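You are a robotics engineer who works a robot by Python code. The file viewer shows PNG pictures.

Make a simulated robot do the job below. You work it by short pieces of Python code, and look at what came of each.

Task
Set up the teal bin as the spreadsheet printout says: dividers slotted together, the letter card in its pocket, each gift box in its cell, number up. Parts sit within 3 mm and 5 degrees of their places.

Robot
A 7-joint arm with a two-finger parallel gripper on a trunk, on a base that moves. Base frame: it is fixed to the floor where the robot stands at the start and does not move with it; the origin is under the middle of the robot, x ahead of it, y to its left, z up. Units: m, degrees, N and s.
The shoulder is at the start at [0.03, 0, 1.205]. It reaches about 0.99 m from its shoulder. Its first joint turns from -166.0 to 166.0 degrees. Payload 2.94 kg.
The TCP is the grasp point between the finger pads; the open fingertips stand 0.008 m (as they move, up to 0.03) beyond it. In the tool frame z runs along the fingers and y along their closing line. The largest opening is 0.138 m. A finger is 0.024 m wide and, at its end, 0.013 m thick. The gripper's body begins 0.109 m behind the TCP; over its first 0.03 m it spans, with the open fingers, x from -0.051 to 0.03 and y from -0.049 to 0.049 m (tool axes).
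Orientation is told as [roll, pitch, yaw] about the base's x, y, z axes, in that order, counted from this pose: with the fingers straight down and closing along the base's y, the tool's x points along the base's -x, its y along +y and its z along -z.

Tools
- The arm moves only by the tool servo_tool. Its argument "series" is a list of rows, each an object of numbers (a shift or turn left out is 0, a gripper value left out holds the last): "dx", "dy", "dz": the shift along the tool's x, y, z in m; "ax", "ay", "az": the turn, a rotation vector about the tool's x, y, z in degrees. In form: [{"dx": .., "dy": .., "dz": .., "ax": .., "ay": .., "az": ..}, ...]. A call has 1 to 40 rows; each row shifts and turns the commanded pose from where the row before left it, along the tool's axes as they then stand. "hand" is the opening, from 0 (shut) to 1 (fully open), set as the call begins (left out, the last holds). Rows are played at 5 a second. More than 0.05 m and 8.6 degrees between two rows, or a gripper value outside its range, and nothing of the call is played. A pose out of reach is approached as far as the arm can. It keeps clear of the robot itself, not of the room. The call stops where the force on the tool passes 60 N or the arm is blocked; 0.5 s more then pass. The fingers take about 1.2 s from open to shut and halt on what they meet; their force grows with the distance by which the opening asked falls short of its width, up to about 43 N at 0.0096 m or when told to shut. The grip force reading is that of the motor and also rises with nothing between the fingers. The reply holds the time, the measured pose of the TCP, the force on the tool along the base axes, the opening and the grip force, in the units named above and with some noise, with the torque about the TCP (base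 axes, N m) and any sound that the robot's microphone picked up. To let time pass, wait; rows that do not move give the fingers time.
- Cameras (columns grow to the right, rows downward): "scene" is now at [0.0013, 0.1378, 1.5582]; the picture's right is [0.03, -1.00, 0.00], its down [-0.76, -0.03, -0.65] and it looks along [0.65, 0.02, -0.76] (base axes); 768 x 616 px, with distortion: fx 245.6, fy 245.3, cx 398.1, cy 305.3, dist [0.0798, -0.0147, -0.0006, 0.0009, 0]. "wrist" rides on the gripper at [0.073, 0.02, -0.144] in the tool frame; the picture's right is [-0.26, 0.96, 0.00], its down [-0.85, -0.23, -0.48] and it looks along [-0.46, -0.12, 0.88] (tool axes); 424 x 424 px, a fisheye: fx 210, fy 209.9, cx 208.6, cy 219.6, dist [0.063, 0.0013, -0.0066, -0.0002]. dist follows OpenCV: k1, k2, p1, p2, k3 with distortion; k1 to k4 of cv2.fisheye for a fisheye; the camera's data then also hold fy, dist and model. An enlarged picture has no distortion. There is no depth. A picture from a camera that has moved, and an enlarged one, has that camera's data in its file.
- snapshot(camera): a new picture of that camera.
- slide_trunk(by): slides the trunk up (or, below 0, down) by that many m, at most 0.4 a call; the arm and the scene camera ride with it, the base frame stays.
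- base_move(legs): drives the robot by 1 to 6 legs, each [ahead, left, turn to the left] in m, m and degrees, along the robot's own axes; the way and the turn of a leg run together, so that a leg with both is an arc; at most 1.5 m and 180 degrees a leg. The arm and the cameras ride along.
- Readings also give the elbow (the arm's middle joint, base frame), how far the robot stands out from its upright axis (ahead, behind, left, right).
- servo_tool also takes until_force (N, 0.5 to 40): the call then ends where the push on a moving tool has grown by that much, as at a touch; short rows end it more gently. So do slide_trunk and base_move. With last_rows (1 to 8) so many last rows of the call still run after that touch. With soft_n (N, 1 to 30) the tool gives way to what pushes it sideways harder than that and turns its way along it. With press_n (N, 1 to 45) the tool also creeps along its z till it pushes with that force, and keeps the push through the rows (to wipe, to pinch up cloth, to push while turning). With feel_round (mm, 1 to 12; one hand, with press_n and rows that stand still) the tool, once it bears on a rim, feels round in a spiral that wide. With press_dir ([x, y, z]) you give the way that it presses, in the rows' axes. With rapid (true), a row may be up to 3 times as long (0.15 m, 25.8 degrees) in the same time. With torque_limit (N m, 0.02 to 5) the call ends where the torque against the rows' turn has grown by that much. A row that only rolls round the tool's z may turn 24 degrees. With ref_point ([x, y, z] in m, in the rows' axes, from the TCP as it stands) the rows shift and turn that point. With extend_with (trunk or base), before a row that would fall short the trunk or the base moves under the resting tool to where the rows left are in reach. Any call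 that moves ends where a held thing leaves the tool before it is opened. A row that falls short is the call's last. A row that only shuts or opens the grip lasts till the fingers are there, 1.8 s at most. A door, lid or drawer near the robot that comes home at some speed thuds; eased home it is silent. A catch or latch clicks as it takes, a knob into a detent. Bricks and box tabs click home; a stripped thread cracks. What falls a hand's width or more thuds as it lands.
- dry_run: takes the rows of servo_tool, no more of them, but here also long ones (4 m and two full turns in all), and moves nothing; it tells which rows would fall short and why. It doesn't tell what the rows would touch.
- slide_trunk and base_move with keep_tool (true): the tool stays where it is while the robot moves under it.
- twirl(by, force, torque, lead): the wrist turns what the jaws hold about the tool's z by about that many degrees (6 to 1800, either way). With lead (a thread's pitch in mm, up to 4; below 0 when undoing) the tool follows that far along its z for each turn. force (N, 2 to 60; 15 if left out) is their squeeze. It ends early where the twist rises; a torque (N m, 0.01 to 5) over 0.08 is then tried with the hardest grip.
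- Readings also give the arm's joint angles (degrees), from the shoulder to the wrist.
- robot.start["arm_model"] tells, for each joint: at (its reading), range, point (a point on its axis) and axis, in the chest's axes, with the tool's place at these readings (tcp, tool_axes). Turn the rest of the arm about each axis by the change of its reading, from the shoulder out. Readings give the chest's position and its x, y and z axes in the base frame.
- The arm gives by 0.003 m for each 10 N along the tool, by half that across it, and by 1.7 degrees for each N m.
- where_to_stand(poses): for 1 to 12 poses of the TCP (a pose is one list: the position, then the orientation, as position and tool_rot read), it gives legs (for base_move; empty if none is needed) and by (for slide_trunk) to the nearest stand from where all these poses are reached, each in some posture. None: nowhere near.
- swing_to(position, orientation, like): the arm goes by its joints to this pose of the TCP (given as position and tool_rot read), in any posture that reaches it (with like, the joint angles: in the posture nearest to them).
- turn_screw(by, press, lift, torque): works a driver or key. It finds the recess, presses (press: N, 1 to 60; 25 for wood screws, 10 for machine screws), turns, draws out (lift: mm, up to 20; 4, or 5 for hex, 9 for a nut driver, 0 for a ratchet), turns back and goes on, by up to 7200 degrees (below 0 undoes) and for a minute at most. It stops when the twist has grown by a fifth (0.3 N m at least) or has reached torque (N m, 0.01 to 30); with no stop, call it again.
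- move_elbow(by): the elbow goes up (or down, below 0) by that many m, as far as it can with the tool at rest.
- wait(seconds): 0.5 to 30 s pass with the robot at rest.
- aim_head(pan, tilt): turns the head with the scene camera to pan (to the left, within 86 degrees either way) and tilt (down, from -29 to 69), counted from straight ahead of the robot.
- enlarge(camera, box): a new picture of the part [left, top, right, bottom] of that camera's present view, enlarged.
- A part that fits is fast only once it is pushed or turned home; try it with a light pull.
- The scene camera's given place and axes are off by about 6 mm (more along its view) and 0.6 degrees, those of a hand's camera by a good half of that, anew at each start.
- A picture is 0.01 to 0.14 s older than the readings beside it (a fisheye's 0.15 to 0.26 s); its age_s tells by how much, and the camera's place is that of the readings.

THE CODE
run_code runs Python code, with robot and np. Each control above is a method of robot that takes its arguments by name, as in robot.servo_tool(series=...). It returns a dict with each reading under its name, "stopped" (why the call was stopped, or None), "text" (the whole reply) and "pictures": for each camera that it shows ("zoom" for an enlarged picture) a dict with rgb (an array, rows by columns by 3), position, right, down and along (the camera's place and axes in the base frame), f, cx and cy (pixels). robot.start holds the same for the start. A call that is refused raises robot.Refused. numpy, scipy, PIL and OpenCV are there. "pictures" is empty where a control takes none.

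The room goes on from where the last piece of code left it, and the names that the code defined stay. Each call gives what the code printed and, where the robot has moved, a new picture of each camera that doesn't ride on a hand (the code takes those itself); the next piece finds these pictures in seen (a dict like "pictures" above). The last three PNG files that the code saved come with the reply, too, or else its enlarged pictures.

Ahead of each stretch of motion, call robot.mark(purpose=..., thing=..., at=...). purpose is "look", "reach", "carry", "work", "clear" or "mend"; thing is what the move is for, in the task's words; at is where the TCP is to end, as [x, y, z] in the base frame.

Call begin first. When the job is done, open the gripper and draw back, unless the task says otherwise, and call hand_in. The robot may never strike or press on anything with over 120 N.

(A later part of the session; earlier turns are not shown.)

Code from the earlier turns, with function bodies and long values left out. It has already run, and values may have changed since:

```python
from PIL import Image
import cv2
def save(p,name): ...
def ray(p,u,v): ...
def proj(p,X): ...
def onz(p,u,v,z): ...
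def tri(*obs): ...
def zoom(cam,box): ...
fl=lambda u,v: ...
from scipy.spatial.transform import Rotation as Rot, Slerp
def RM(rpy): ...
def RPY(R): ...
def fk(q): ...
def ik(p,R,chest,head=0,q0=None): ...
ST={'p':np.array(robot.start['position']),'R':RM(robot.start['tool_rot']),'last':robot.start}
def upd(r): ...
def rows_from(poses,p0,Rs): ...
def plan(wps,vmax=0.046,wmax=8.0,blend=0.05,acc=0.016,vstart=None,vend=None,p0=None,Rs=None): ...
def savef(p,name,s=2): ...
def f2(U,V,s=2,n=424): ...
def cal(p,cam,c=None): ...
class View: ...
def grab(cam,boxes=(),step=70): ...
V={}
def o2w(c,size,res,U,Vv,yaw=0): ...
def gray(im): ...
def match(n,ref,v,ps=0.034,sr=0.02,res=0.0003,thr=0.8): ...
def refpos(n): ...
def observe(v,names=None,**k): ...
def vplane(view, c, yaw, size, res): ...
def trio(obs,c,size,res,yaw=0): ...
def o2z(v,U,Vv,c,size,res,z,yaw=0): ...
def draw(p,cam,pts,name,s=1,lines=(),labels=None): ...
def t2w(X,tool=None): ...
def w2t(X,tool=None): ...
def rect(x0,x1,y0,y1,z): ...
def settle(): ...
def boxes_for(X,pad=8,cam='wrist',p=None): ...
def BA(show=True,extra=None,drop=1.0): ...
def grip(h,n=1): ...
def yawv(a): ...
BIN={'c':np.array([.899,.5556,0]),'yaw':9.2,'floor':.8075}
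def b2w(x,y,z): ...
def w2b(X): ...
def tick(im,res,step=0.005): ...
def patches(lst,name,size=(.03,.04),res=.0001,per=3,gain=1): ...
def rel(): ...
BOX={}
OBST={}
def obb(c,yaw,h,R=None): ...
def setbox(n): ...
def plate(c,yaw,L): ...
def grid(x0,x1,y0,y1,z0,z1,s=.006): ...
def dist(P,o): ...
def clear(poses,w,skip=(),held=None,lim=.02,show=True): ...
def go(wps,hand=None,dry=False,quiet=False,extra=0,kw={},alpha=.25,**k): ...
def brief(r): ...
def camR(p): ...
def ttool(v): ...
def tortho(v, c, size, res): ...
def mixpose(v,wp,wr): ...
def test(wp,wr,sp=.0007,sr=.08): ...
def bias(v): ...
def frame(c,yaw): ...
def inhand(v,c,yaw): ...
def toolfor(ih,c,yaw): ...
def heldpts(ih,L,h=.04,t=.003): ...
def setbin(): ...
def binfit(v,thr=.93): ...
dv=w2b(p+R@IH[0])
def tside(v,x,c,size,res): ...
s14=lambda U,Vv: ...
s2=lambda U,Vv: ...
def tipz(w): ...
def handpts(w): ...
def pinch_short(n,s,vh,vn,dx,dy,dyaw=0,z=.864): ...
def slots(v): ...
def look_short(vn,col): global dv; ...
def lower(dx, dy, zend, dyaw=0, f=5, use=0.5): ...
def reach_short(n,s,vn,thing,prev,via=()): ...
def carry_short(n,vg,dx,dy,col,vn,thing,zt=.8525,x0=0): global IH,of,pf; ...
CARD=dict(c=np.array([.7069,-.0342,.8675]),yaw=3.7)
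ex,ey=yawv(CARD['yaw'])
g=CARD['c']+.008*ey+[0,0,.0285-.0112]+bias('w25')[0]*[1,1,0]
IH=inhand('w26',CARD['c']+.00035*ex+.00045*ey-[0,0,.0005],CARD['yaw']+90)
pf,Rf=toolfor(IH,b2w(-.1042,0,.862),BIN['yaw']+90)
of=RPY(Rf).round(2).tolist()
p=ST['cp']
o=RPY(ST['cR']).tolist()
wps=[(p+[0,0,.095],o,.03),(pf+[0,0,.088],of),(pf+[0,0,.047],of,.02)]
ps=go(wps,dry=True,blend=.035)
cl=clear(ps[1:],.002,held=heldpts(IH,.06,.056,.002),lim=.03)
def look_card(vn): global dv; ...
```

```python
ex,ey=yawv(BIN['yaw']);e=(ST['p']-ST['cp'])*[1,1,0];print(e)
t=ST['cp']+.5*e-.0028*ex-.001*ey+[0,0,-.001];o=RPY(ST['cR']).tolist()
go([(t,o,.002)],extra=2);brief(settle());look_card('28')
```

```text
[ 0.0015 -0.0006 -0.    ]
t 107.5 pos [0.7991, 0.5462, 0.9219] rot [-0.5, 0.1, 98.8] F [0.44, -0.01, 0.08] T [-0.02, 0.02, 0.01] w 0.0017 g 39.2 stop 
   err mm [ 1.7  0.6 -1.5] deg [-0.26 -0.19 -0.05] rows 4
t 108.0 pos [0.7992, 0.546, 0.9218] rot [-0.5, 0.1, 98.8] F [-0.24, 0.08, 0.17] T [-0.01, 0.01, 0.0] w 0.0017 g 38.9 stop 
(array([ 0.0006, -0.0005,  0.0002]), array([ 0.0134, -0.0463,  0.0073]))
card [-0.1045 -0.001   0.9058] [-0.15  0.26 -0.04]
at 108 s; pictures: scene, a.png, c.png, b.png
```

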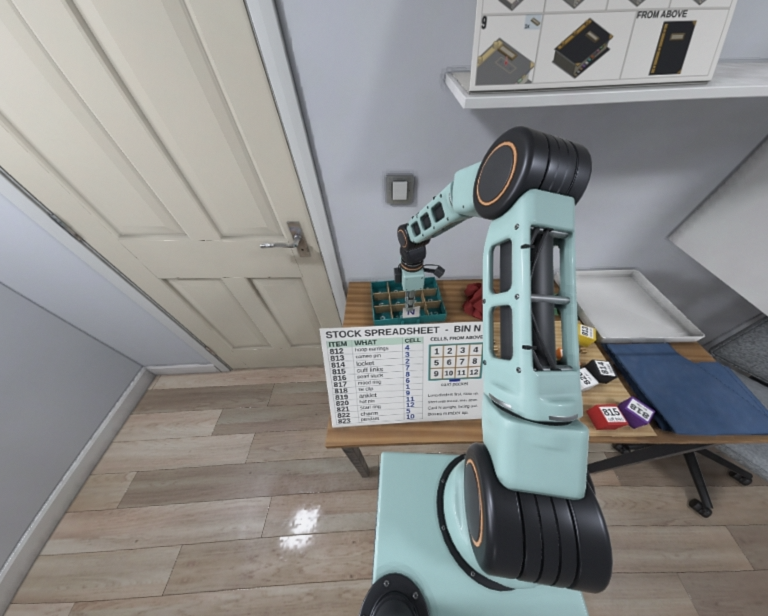

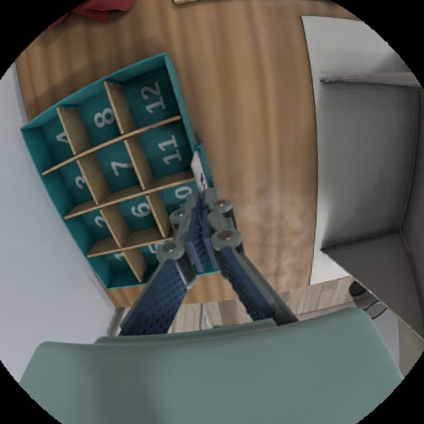

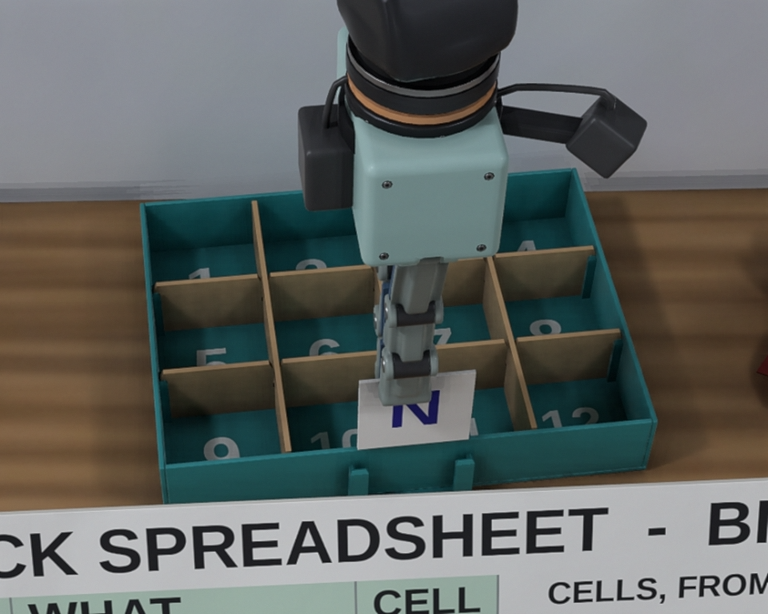

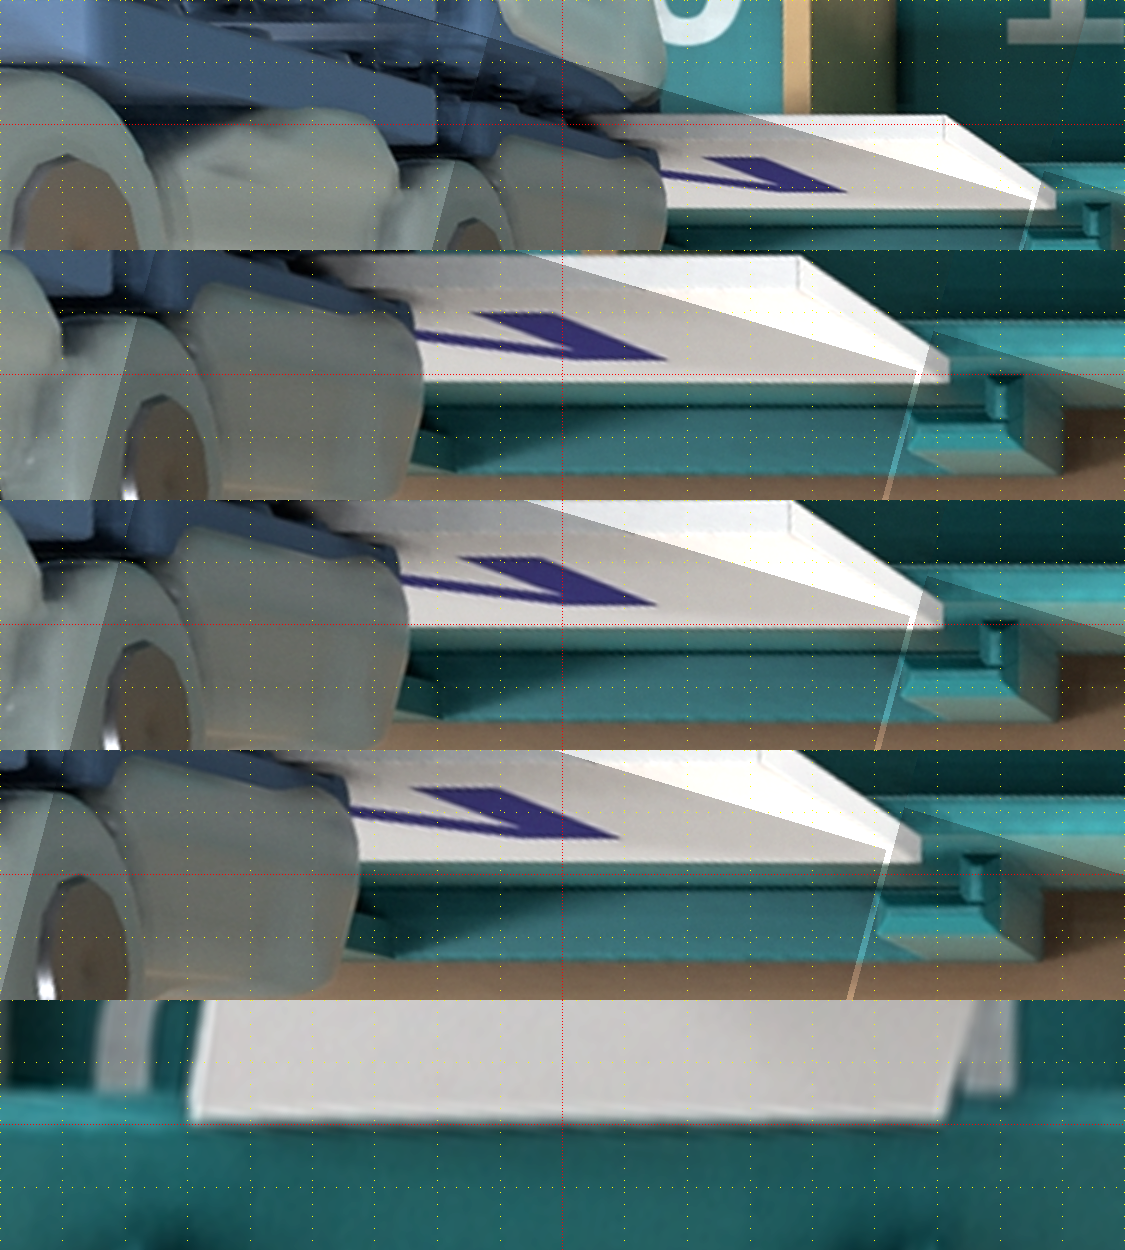

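```python
t=ST['cp']+.0001*ex+.0002*ey;o=RPY(ST['cR']).tolist()
go([([t[0],t[1],pf[2]-.005],o,.005)],kw=dict(until_force=4));print(rel(),pf[2]);brief(settle());look_card('29')
```

```text
t 110.9 pos [0.7979, 0.5465, 0.8784] rot [-0.5, 0.1, 98.8] F [0.7, -0.4, 1.2] T [-0.02, -0.03, -0.01] w 0.0017 g 39.3 stop stopped in row 11: the force on the tool changed by as much as was ask
   err mm [-0.   0.6  0. ] deg [-0.2  -0.14 -0.04] rows 11
(array([-104.9,    7.7,  878.4]), array([-0.5,  0.1, 98.8])) 0.8779018645618791
t 111.4 pos [0.7979, 0.5465, 0.8784] rot [-0.5, 0.1, 98.8] F [-0.2, -0.08, 0.42] T [0.02, -0.01, 0.02] w 0.0017 g 38.5 stop 
(array([ 0.0002, -0.0006,  0.0009]), array([-0.061 , -0.0057, -0.0502]))
card [-0.1053 -0.0003  0.8617] [-0.2   0.19  0.02]
at 111 s; pictures: scene, a.png, c.png, b.png
```

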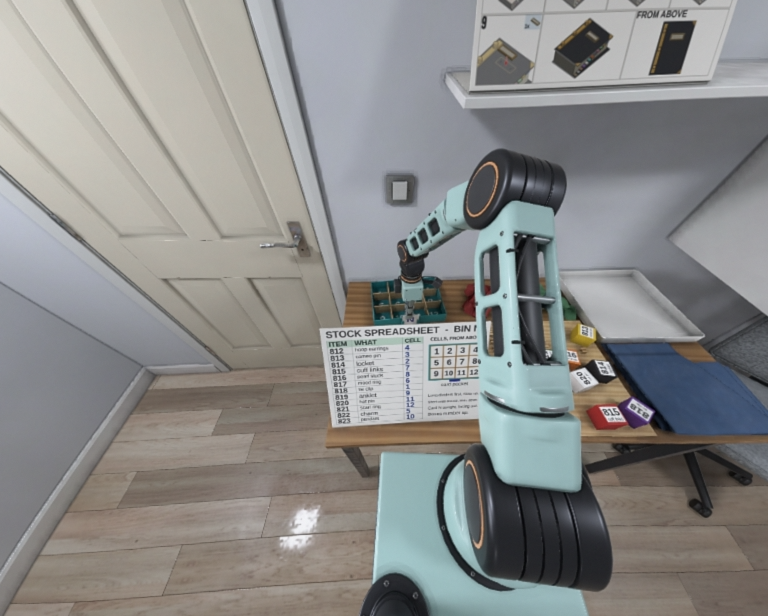

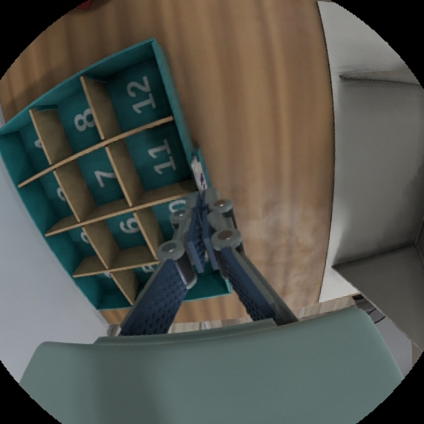

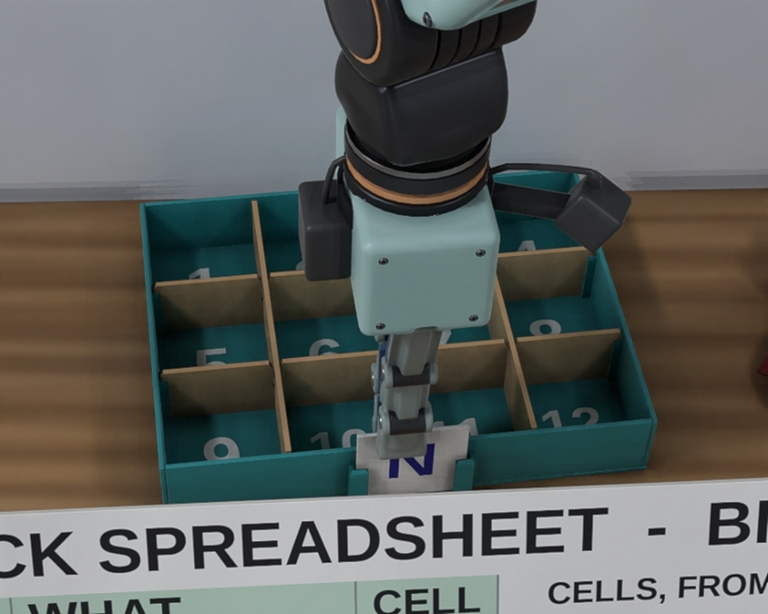

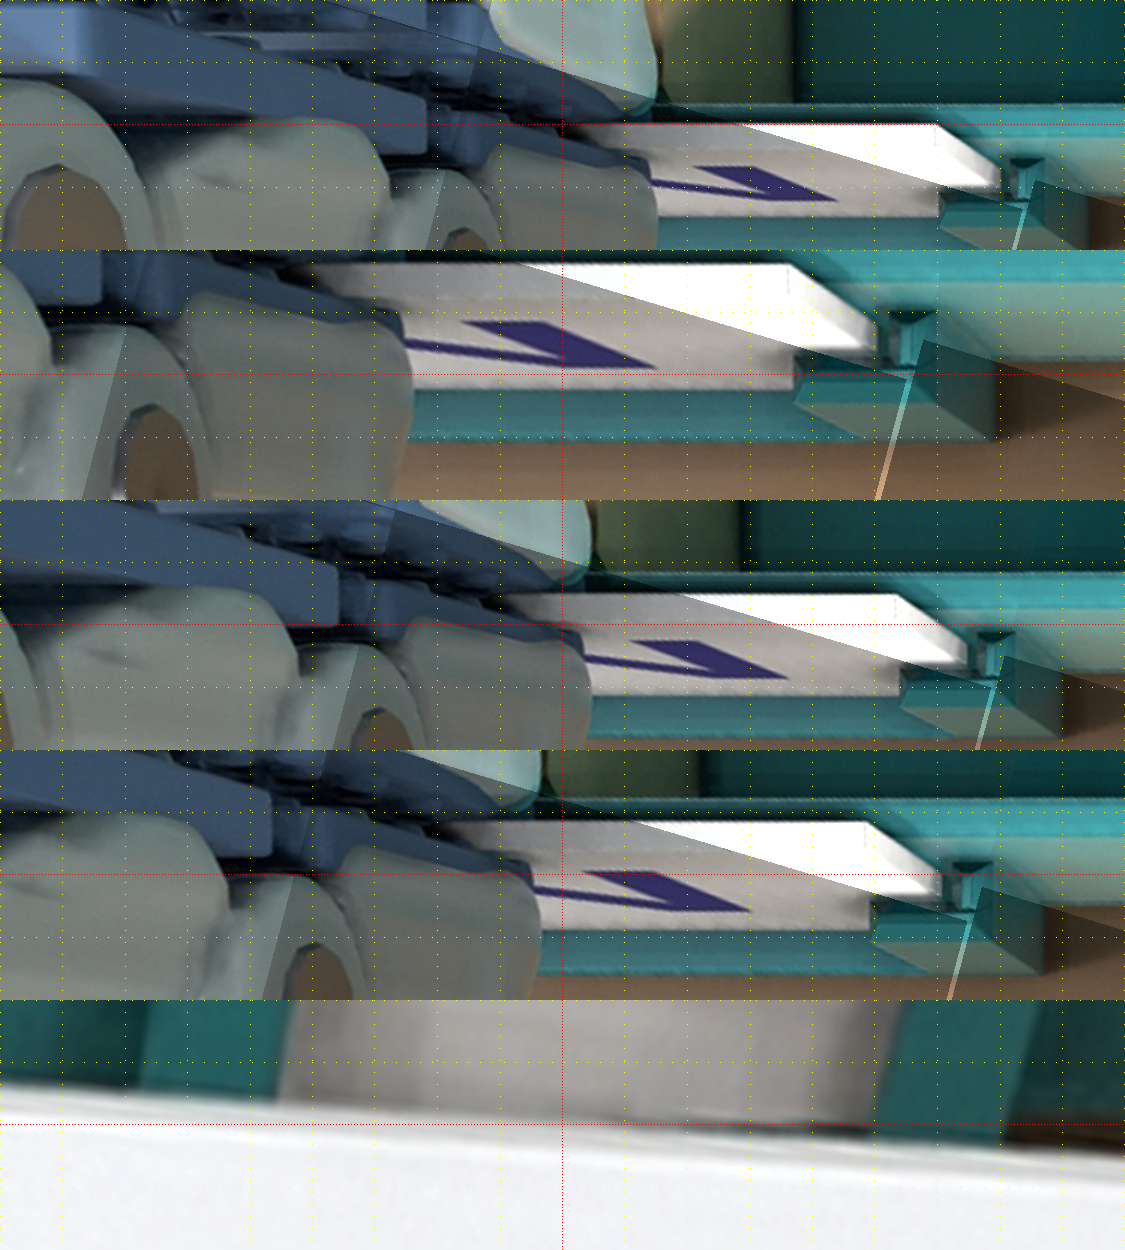

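```python
CELL={'812':4,'813':3,'814':2,'815':7,'816':8,'817':6,'818':1,'819':9,'820':11,'821':12,'822':5,'823':10}
UP={'812':90,'823':90,'821':90,'816':0,'814':90,'820':90,'822':-90,'817':-90,'815':0,'818':180,'813':90,'819':90}
for n in BOX: BOX[n]['up']=BOX[n]['yaw']+UP[n]
def labelrect(im,n):
    g=im.astype(float).min(2);g=cv2.GaussianBlur(g,(0,0),1);N=g.shape[0];c=(N-1)/2;out=[]
    # four edges of the white label: brightest-to-darker step, fitted as lines
    for k in range(4):
        G=np.rot90(g,k);pts=[]
        for j in range(int(c-70),int(c+70),3):
            pr=G[int(c-118):int(c-72),j];d=np.diff(pr);i=d.argmax()
            if 0<i<len(d)-1: pts.append((j-c,int(c-118)+i+.5+.5*(d[i-1]-d[i+1])/(d[i-1]-2*d[i]+d[i+1]-1e-9)-c))
        P=np.array(pts);keep=np.abs(P[:,1]-np.median(P[:,1]))<5
        for _ in range(3): m=np.polyfit(P[keep,0],P[keep,1],1);keep=np.abs(np.polyval(m,P[:,0])-P[:,1])<1
        out.append(m)
    out=np.array(out);return (out[0,1]-out[2,1])/2,(out[3,1]-out[1,1])/2,-np.degrees(np.mean(out[:,0])),-(out[0,1]+out[2,1]),-(out[1,1]+out[3,1])
ims=[]
for n,b in BOX.items():
    for it in range(2):
        im=V['w3'].ortho(b['c'],(.06,.06),.0002,b['up']);di,dj,da,s1,s2_=labelrect(im,n);ex,ey=yawv(b['up'])
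        b['c']=b['c']-di*.0002*ex-dj*.0002*ey;b['up']+=da
    b['T']=V['w3'].ortho(b['c'],(.06,.06),.0002,b['up']);ims.append(tick(b['T'],.0002,.0248));b['yaw']=b['up'];setbox(n)
    print(n,b['c'].round(4),round(b['up'],1),round(s1*.2,1),round(s2_*.2,1),round(da,2))
Image.fromarray(np.vstack([np.hstack(ims[i:i+4]) for i in(0,4,8)])).save('a.png')
save(zoom('scene',[315,320,445,430]),'b.png')
```

```text
812 [0.6122 0.2661 0.8583] 77.8 36.2 44.2 0.0
823 [0.6251 0.1892 0.8644] 71.5 36.1 44.1 0.0
821 [0.6552 0.1136 0.8605] 87.4 36.1 44.2 0.01
816 [0.6625 0.0459 0.8586] -10.9 36.2 44.2 -0.01
814 [ 0.6241 -0.0341  0.8624] 85.2 36.2 44.2 0.0
820 [0.5921 0.0339 0.8583] 110.0 36.1 44.2 0.01
822 [0.5414 0.1377 0.8623] -75.1 36.2 44.2 -0.01
817 [0.4829 0.2542 0.8603] -78.3 36.0 44.1 0.0
815 [0.4912 0.016  0.8648] 5.1 36.1 44.1 0.0
818 [ 0.5081 -0.0612  0.862 ] 132.2 36.3 44.4 0.0
813 [ 0.7566 -0.045   0.8607] 66.2 36.2 44.3 0.01
819 [0.7579 0.1761 0.8647] 80.7 36.2 44.3 0.02
at 111 s; pictures: a.png, b.png
```

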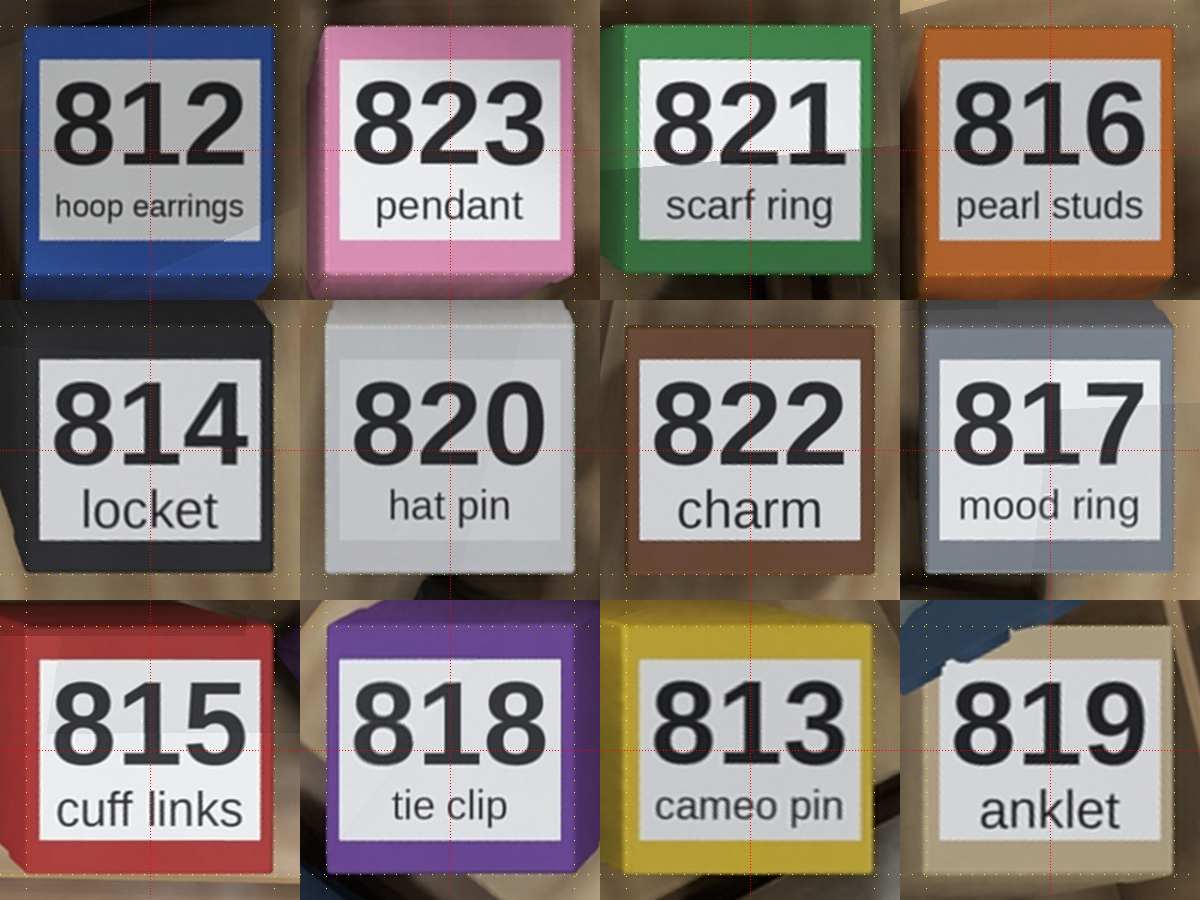

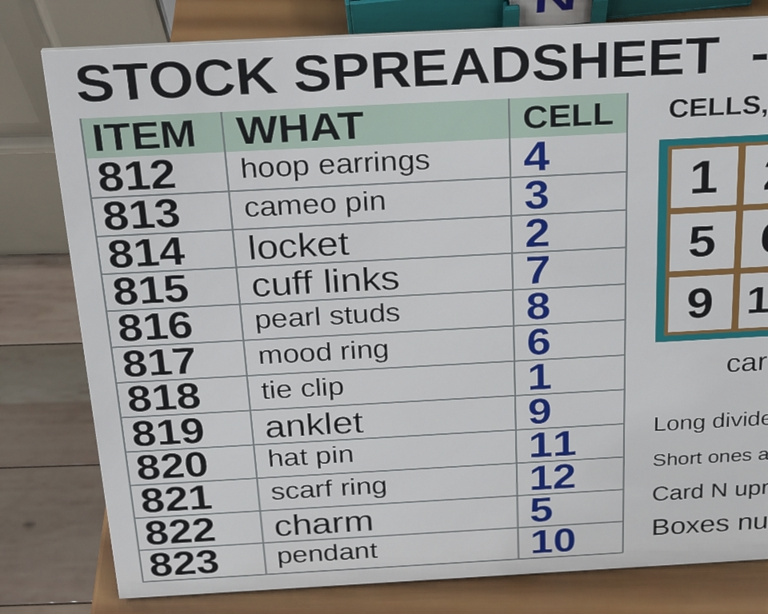

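```python
GX=[-.0337,.0334];GY=[.0663,-.001,-.068]
def ridges(v,show=False):
    res=.0002;im=V[v].ortho(b2w(0,0,.846),(.22,.28),res,BIN['yaw']).astype(float);n0,n1=im.shape[:2]
    F=np.log(im[...,0]+12)*(im[...,0]>im[...,2]*1.1)+np.log(20)*(im[...,0]<=im[...,2]*1.1)
    I=lambda x:(n0-1)/2-x/res;J=lambda y_:(n1-1)/2-y_/res
    def find(pr,c):
        cs=np.r_[0,np.cumsum(pr)];m=lambda a,b:(np.interp(b+.5,np.arange(len(cs)),cs)-np.interp(a+.5,np.arange(len(cs)),cs))/(b-a)
        k=c+np.arange(-22,22.1,.25);mid=m(k-7,k+7);l=mid-m(k-12,k-8);r=mid-m(k+8,k+12);sc=np.minimum(l,r)+.25*(l+r);i=sc.argmax();return -(k[i]-c)*res,min(l[i],r[i])
    X=[];Y=[]
    for x in GX:
        for yc in(.115,.087,.047,.02,-.02,-.048,-.088,-.115):
            d,s=find(F[:,int(J(yc))-25:int(J(yc))+25].mean(1),I(x))
            if s>.15: X.append((x,yc,d))
    for y_ in GY:
        for xc in(.082,.052,.015,-.015,-.052,-.082):
            d,s=find(F[int(I(xc))-25:int(I(xc))+25].mean(0),J(y_))
            if s>.15: Y.append((xc,y_,d))
    return np.array(X),np.array(Y)
def binreg(v,at=(0,0)):
    X,Y=ridges(v);out=[]
    for Z in(X,Y):
        if len(Z)<2: out.append(0.);print('few ridges',v);continue
        ok=np.abs(Z[:,2]-np.median(Z[:,2]))<.0012;Z=Z[ok];w=1/(.03**2+(Z[:,0]-at[0])**2+(Z[:,1]-at[1])**2);out.append(float((Z[:,2]*w).sum()/w.sum()))
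    return np.array(out),len(X),len(Y)
for v in('s25','s21','w24','w27','w29','w23'):
    X,Y=ridges(v);print(v,binreg(v),(X[:,2]*1000).round(1),(Y[:,2]*1000).round(1))
def findlabel(v,c,yaw,n,fitz=True):
    c=np.array(c,float);o=V[v].cam0()['position']
    T=gray(BOX[n]['T'])[65:235,45:255];I=gray(V[v].ortho(c,(.06,.07),.0002,yaw));m=cv2.matchTemplate(I,T,cv2.TM_CCOEFF_NORMED);_,s,_,(j,i)=cv2.minMaxLoc(m)
    ex,ey=yawv(yaw);c=c-(i-65)*.0002*ex-(j-70)*.0002*ey
    for it in range(4):
        di,dj,da,s1,s2_=labelrect(V[v].ortho(c,(.06,.06),.0002,yaw),n);ex,ey=yawv(yaw);c=c-di*.0002*ex-dj*.0002*ey;yaw+=da
        if fitz and it<3: c=o+(c-o)*(44.2/(s2_*.2))
    return c,yaw,round(s,2),round(s1*.2,1)
for v,n in(('w22','812'),('w22','823'),('w25','814'),('w26','814'),('w25','813'),('w12','819')):
    c,yw,s,s1=findlabel(v,BOX[n]['c'],BOX[n]['up'],n);print(v,n,((c+bias(v)[0]-BOX[n]['c'])*1000).round(1),round(yw-BOX[n]['up'],2),s,s1)
def cellc(k): r_,c_=divmod(k-1,4);return np.array([(1-r_)*.0667-.0001,(1.5-c_)*.0668-.0005])
TIP=.029;WOPEN=.066
def boxplan(n):
    b=BOX[n];k=CELL[n];tilt=-7 if k<=4 else 0;h=b['c'][2]-.8117;prot=.8059+h-.8463
    d=max(prot-.001-(.0015 if tilt else 0),.0065);R=RM([0,tilt,b['up']]);tip=b['c']-[0,0,d];g=tip-R[:,2]*TIP
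    Rf=RM([0,tilt,BIN['yaw']]);pf=b2w(*cellc(k),.8059+h-d)-Rf[:,2]*TIP
    return dict(g=g,o=[0,tilt,b['up']],pf=pf,of=[0,tilt,BIN['yaw']],d=d,h=h,prot=prot)
ORDER=['814','818','813','812','821','816','820','815','823','817','819','822']
OBST['cardP']=obb(b2w(-.1048,0,.834),BIN['yaw'],[.001,.03,.028]);ch=ST['last']['chest position'];gone=[]
for n in ORDER:
    P=boxplan(n);c1=clear([(P['g']+[0,0,z],RM(P['o'])) for z in(0,.04,.08)],WOPEN,skip=gone+[n],lim=.03,show=False);gone.append(n)
    c2=clear([(P['pf']+[0,0,z],RM(P['of'])) for z in(0,.04,.08)],.054,skip=[k for k in OBST if k[:3] in('bin','lon','s_m','s_l','s_r')],lim=.04,show=False)
    print(n,'d',round(P['d']*1000,1),'prot',round(P['prot']*1000,1),{k[1]:float(v[0]) for k,v in c1.items()},{k[1]:float(v[0]) for k,v in c2.items()},ik(P['g'],RM(P['o']),ch)[:2],ik(P['pf'],RM(P['of']),ch)[0][3])
```

```text
s25 (array([0.    , 0.0001]), 16, 18) [-0.1 -0.3  0.1 -0.1  0.1  0.1  0.3  0.3  0.2 -0.   0.2 -0.  -0.  -0.  -0.  -0. ] [ 0.2 -0.1  0.2 -0.1  0.3 -0.1  0.2 -0.   0.2 -0.   0.2 -0.2  0.4  0.2  0.2 -0.  -0.  -0.2]
s21 (array([0.0001, 0.0002]), 16, 12) [-0.1 -0.1 -0.1  0.1  0.3 -0.1  0.5  0.5  0.2 -0.   0.2  0.2 -0.  -0.2 -0.  -0. ] [ 0.2  0.1  0.2  0.1  0.4  0.1  0.2  0.2  0.4 -0.   0.2 -0. ]
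w24 (array([-0.001 , -0.0005]), 12, 15) [-2.1 -1.9 -1.8 -0.7 -0.5 -0.5 -0.3 -0.1 -2.2 -2.2 -2.  -0.6] [-1.3 -1.1 -1.  -1.1 -1.1 -1.1 -0.  -0.  -0.2 -0.4 -0.4 -0.6 -0.  -0.6 -0.8]
w27 (array([-0.0009, -0.0015]), 10, 16) [-0.9 -0.9 -0.9 -0.5 -1.  -0.7 -0.8 -0.9 -0.8 -1.1] [-1.9 -1.7 -1.9 -0.9 -1.8 -1.6 -1.6 -1.8 -1.  -1.2 -1.4 -1.4 -1.4 -1.5 -1.  -1. ]
w29 (array([-0.0008, -0.0006]), 12, 16) [-0.7 -0.9 -0.9 -0.5 -0.9 -0.5 -0.7 -0.8 -0.7 -1.  -1.  -0.6] [-0.7 -1.1 -0.8 -0.1 -0.6 -0.6 -0.7 -0.8 -0.  -0.2 -0.3 -0.4 -0.4 -0.5 -0.5 -0. ]
w23 (array([0.0001, 0.0002]), 12, 12) [-1.2 -1.1  0.1  0.1  0.1  0.1  0.5 -1.2 -1.2 -1.   0.2  0.4] [-0.5 -0.5 -0.4 -0.1  0.1  0.1  0.4  0.4  0.4  0.2  0.2 -0. ]
w22 812 [1.4 0.5 0.2] -0.02 0.97 36.1
w22 823 [ 1.7 -0.5 -1.8] 0.52 0.91 36.8
w25 814 [-1.4 -0.7 -3.5] 0.5 0.85 37.0
w26 814 [-0.9 -1.1 -1.5] -0.11 0.92 36.8
w25 813 [-1.4 -1.8  1.6] 0.2 0.96 35.7
w12 819 [  4.5 -18.6 -41.9] 0.64 0.88 44.2
814 d 7.8 prot 10.3 {'820': 20.0} {'switch': 33.1} (array([  55.1,   59.7,    0. ,   71.1,    5.5,   54.7, -143.7]), 0.0) 46.7
818 d 7.4 prot 9.9 {'815': 21.7} {} (array([ 63.2,  55.5,  -0. ,  80.2,  -2.4,  51.1, 166.2]), 0.0) 42.0
813 d 6.5 prot 8.6 {} {'wall': 37.6, 'switch': 27.4} (array([  47.3,   77.5,    0. ,   33.9,    6.8,   71.5, -115.8]), 0.0) 47.7
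812 d 6.5 prot 6.2 {} {'wall': 32.0} (array([  31.3,   37.3,    0. ,  123.6,   17.6,   22.4, -125.6]), 0.0) 45.1
821 d 7.4 prot 8.4 {} {'pocket': 37.5, 'cardP': 39.4} (array([  39.7,   46.1,   -0. ,  101.1,   -0. ,   32.9, -127.1]), 0.0) 80.5
816 d 6.5 prot 6.5 {'820': 20.7} {} (array([ 44.6,  51.6,   0. ,  88.9,  -0. ,  39.5, -33.8]), 0.0) 58.8
820 d 6.5 prot 6.2 {'815': 29.6} {'pocket': 25.9, 'cardP': 25.0} (array([  51.1,   47.5,   -0. ,   98.2,   -0. ,   34.3, -161.1]), 0.0) 82.0
815 d 11.7 prot 12.7 {} {} (array([ 62. ,  43.4,  -0. , 107.3,  -0. ,  29.3, -67.1]), 0.0) 60.8
823 d 11.3 prot 12.3 {} {'pocket': 26.5, 'cardP': 25.0} (array([  34.5,   39.8,   -0. ,  115.9,   -0. ,   24.3, -106. ]), 0.0) 81.4
817 d 7.2 prot 8.2 {} {} (array([ 40.1,  30.1,   0. , 144.2,  -0. ,   5.8,  38.2]), 0.0) 60.0
819 d 11.6 prot 12.6 {} {'pocket': 36.8, 'cardP': 38.7} (array([  27.8,   51.5,   -0. ,   88.9,   -0. ,   39.6, -108.5]), 0.0) 78.6
822 d 9.2 prot 10.2 {} {} (array([ 47.4,  37.5,  -0. , 121.7,  -0. ,  20.7,  27.6]), 0.0) 56.5
at 111 s; pictures: none, as the robot has not moved
```

```python
HW=lambda w:float(w/.138)
CNT=[30]
def vname(): CNT[0]+=1;return str(CNT[0])
def grabat(X,pad=10,step=80):
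    p=robot.snapshot(camera='wrist')['pictures']['wrist'];return grab('wrist',[boxes_for(x,pad,p=p) for x in X],step=step)
def sq(c,h=.035): return [np.array(c)+[a,b,0] for a in(-h,h) for b in(-h,h)]
def safe(ps,w,held=None,skip=(),i0=2,need=6):
    cl=clear(ps,w,held=held,skip=skip,lim=.03,show=False)
    cl2=clear(ps[i0:],w,held=held,skip=skip,lim=.03,show=False)
    bad={k:v for k,v in cl2.items() if v[0]<(20 if k[1] in('sheet','wall','switch','shelf') else need)}
    print('clear',{f'{k[0]}-{k[1]}':float(v[0]) for k,v in sorted(cl2.items(),key=lambda t:t[1])[:5]})
    assert not bad,bad
def reach_box(n,prev,wrel,via=(),yaw=None,up=.06):
    P=boxplan(n);g=P['g'];o=list(P['o']);p=ST['cp'];oc=RPY(ST['cR']);oc[2]+=360*round((ST['yaw']-oc[2])/360)
    if yaw is not None: o[2]=yaw
    wps=[(p+[0,0,up],oc.tolist(),.03)]+list(via)+[(g+[0,0,.06],o),(g+[0,0,P['d']+.02],o,.02)]
    ps=go(wps,dry=True,blend=.045);safe(ps,max(wrel,.03),i0=3)
    rr=robot.dry_run(series=rows_from(ps,ST['cp'],ST['cR'])[:40])['text'];assert rr.startswith('every row'),rr
    robot.mark(purpose='clear',thing=prev,at=(p+[0,0,up]).tolist());grip(HW(wrel))
    robot.mark(purpose='reach',thing=f'gift box {n}',at=g.tolist())
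    go(wps,blend=.045,extra=2,hand=(HW(WOPEN) if wrel<.03 else None));print(ST['last']['joint angles'])
    v='w'+vname();V[v]=grabat([sq(BOX[n]['c'])]);s='s'+v[1:];V[s]=grab('scene',[[362,265,452,330]],step=90)
    c,yw,sc,s1=findlabel(v,BOX[n]['c'],BOX[n]['up'],n);bi=bias(v)[0]
    print(v,'label',n,'match',sc,'aspect',s1,'offset mm',((c+bi-BOX[n]['c'])*1000).round(1),'yaw',round(yw-BOX[n]['up'],2),'bias',(bi*1000).round(1))
    BOX[n]['seen']=(c+bi,yw,sc,s1);BOX[n]['o']=o
    im=np.hstack([V[v].tiles[0]['rgb'],cv2.resize(tick(V[v].ortho(c,(.08,.08),.0002,yw),.0002,.0248),(424,424)),cv2.resize(V[s].tiles[1]['rgb'][140:530,110:690],(630,424))])
    Image.fromarray(im).save('a.png');return v
v=reach_box('814','letter card N in its pocket',.014)
G=zoom('scene',[545,330,625,395]);w=ST['last']['gripper_width']/2
draw(G,'scene',[],'b.png',1.4,[t2w(rect(-.012,.012,s*w,s*(w+.013),.029)) for s in(1,-1)])
Image.fromarray(tick(tortho(v,[0,0,.029],(.05,.11),.0001),.0001)).save('c.png')
```

```text
18 rows every row is in reach
clear {'fing-814': 19.0}
t 111.9 pos [0.7978, 0.5464, 0.8784] rot [-0.5, 0.1, 98.8] F [-0.06, 0.04, -0.09] T [-0.03, 0.03, 0.01] w 0.0138 g 0.0 stop 
t 116.1 pos [0.6226, -0.0361, 0.9096] rot [-0.1, -7.1, 85.1] F [-0.23, 0.06, -0.44] T [0.0, 0.0, 0.0] w 0.0655 g 0.1 stop 
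   err mm [-1.2  1.6 -1.6] deg [ 0.09 -0.11 -0.12] rows 20
[68.0, 59.0, 22.4, 71.9, -17.1, 57.9, -130.2]
w31 label 814 match 0.98 aspect 36.1 offset mm [-1.1 -0.7 -1.1] yaw 0.16 bias [-1.6  0.9 -0.7]
at 116 s; pictures: scene, a.png, b.png, c.png
```

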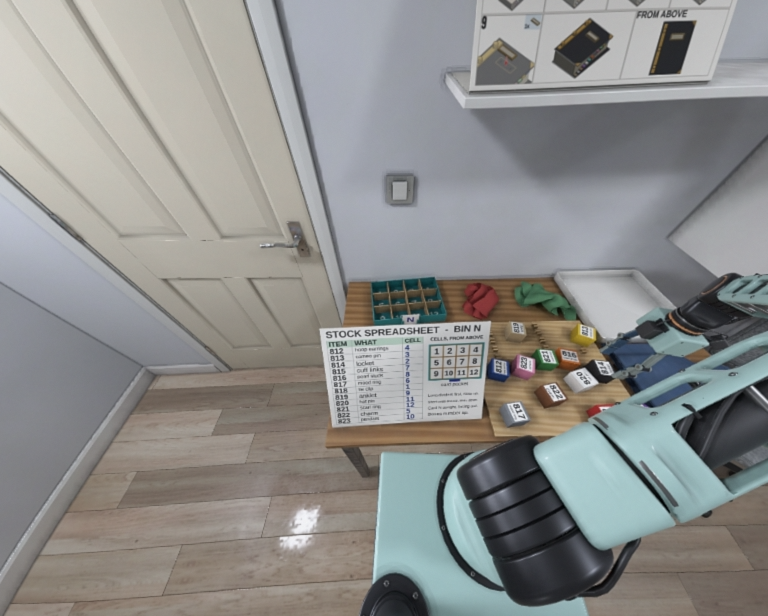

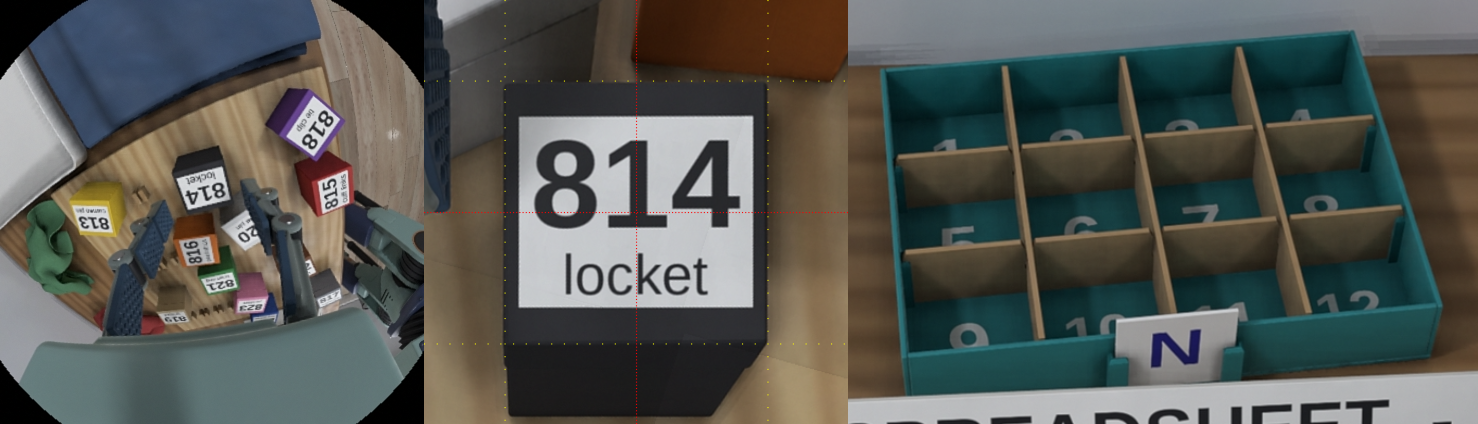

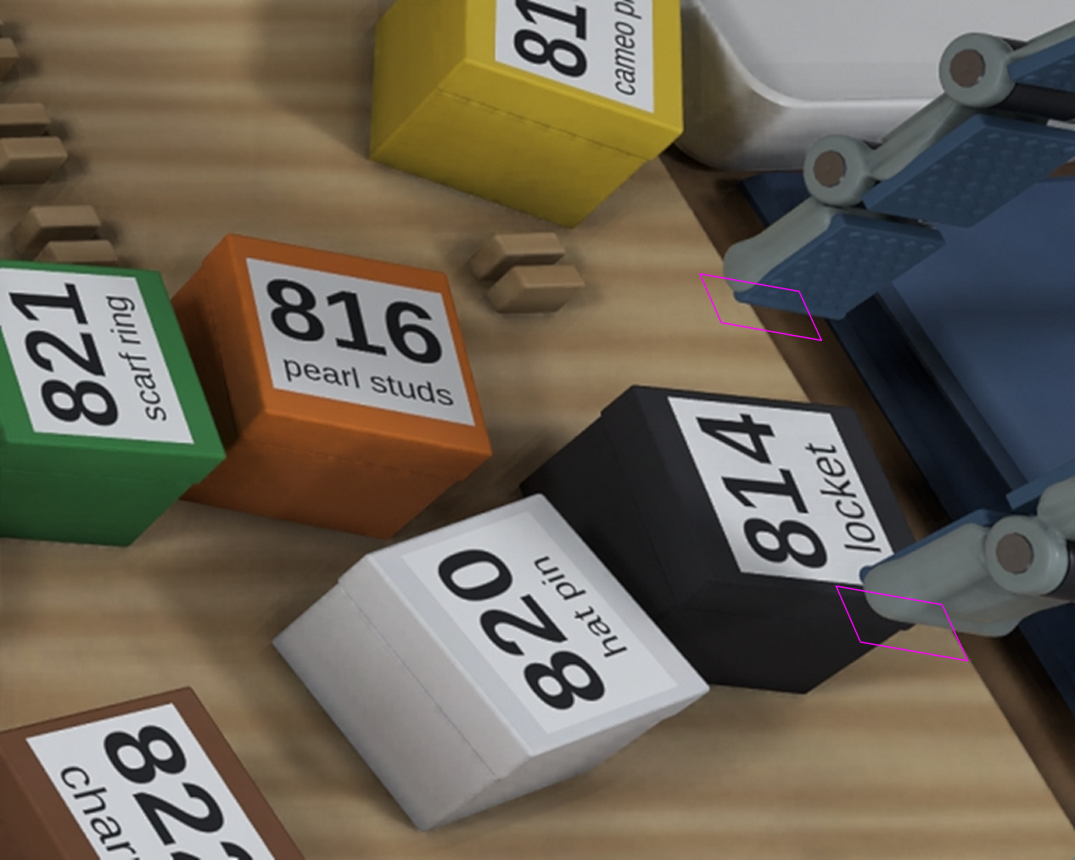

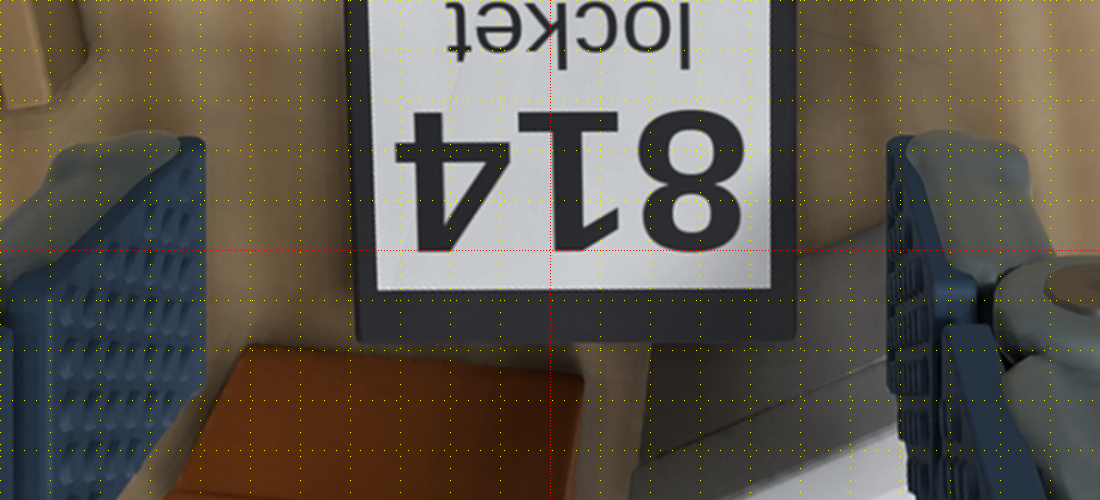

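```python
pG=cal(G,'scene');tp,tR=ttool(v);pw=V[v].cam0()
def tpt(U,Vv): return proj(pw,tp+tR@np.array([-(Vv-249.5)*.0001,(U-549.5)*.0001,.029]))[0]
for nm,a_,b_ in [('far pad -x',(735,298),(205,390)),('far pad +x',(833,318),(205,137)),('near pad -x',(862,572),(887,390))]:
    X,e=tri((pG,*s14(*a_)),(pw,*tpt(*b_)));print(nm,w2t(X,(tp,tR)),e)
V['sG']=View('scene',[G]);cS=findlabel('sG',BOX['814']['c'],BOX['814']['up'],'814',fitz=False);cW=findlabel(v,BOX['814']['c'],BOX['814']['up'],'814')
print(cS,cW,tri((pG,*proj(pG,cS[0])[0]),(pw,*proj(pw,cW[0])[0])),BOX['814']['c'])
# the same corners in the earlier narrow-opening pair of views
im=[tick(tside(q,.012,(0,0),(.08,.11),.00012),.00012) for q in(v,)]
Image.fromarray(im[0]).save('a.png')
```

```text
far pad -x [[-0.0121 -0.0337  0.0243]] [0.0008, 0.0008]
far pad +x [[ 0.0123 -0.0339  0.0255]] [0.0006, 0.0006]
near pad -x [[-0.0113  0.0336  0.0236]] [0.0002, 0.0002]
(array([ 0.6246, -0.0351,  0.8624]), np.float64(85.24424707234412), 0.96, np.float64(36.3)) (array([ 0.6246, -0.0357,  0.862 ]), np.float64(85.36736192114563), 0.98, np.float64(36.1)) (array([ 0.6247, -0.0356,  0.8618]), [0.0001, 0.0001]) [ 0.6241 -0.0341  0.8624]
at 116 s; pictures: a.png
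```

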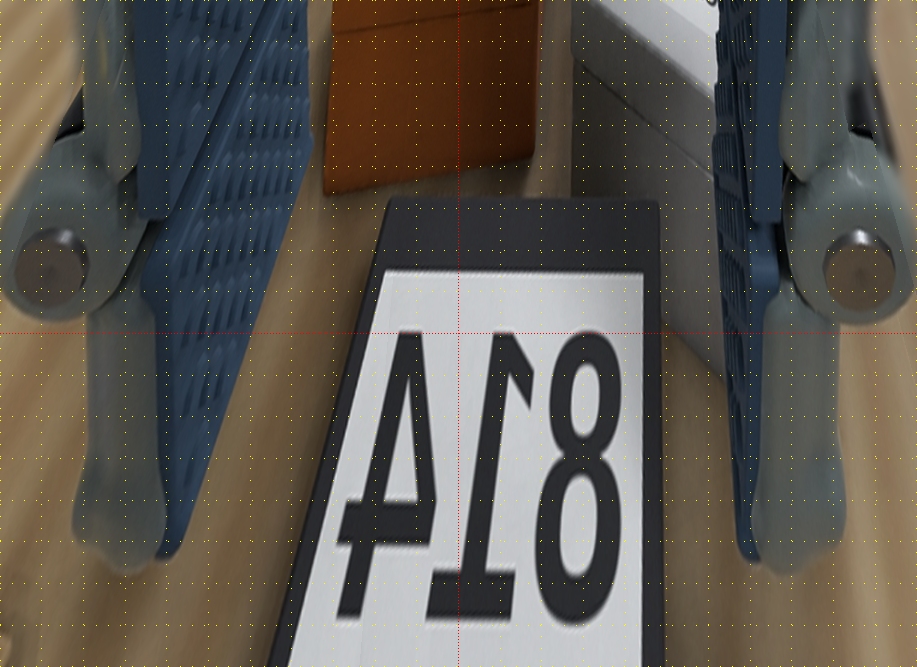

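```python
TIP=.0275
def pick(n,sq_=.005):
    b=BOX[n];c,yw,sc,s1=b['seen'];ok=sc>.93 and abs(s1-36.2)<.35
    P=boxplan(n);o=list(b['o']);g=P['g'].copy()
    if ok: g+=(c-b['c'])*[.7,.7,.5];o[2]+=yw-b['up']
    print('label ok',ok,'target',g.round(4))
    go([(g+[0,0,.012],o,.012),(g,o,.006)],blend=.004,extra=1,hand=HW(WOPEN))
    dz=ST['p'][2]-g[2]
    if dz>.0013: print('short by',dz);go([(ST['cp']-[0,0,dz],None,.003)],extra=1)
    r=grip(HW(.0496-sq_));b['zg']=ST['p'][2]
    v='w'+vname();V[v]=grabat([sq(b['c'],.04)]);c,yw,sc,s1=findlabel(v,b['c'],b['up'],n)
    b['IH']=inhand(v,c,yw);print(v,'in hand mm',(b['IH'][0]*1000).round(1),'yaw',round(yw-RPY(ttool(v)[1])[2],2),sc,s1,'label z',c[2].round(4))
    im=np.hstack([V[v].tiles[0]['rgb'],cv2.resize(tick(V[v].ortho(c,(.1,.1),.0002,yw),.0002,.0248),(424,424))]);Image.fromarray(im).save('a.png');return v
v=pick('814')
G=zoom('scene',[560,335,630,395]);save(G,'b.png')
```

```text
label ok True target [ 0.6231 -0.038   0.8813]
t 117.3 pos [0.623, -0.0386, 0.8811] rot [-0.1, -7.0, 85.1] F [-0.4, 0.2, -0.1] T [0.07, 0.0, -0.01] w 0.0655 g 0.0 stop 
   err mm [-0.1 -0.6 -0.2] deg [-0.01 -0.1  -0.28] rows 5
t 118.0 pos [0.6219, -0.0381, 0.882] rot [-0.1, -7.0, 85.1] F [0.06, -0.01, -0.08] T [0.02, 0.02, 0.01] w 0.0492 g 15.2 stop 
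w32 in hand mm [-2.3 -0.1 21.1] yaw 0.12 0.94 36.7 label z 0.8605
at 118 s; pictures: scene, a.png, b.png
```

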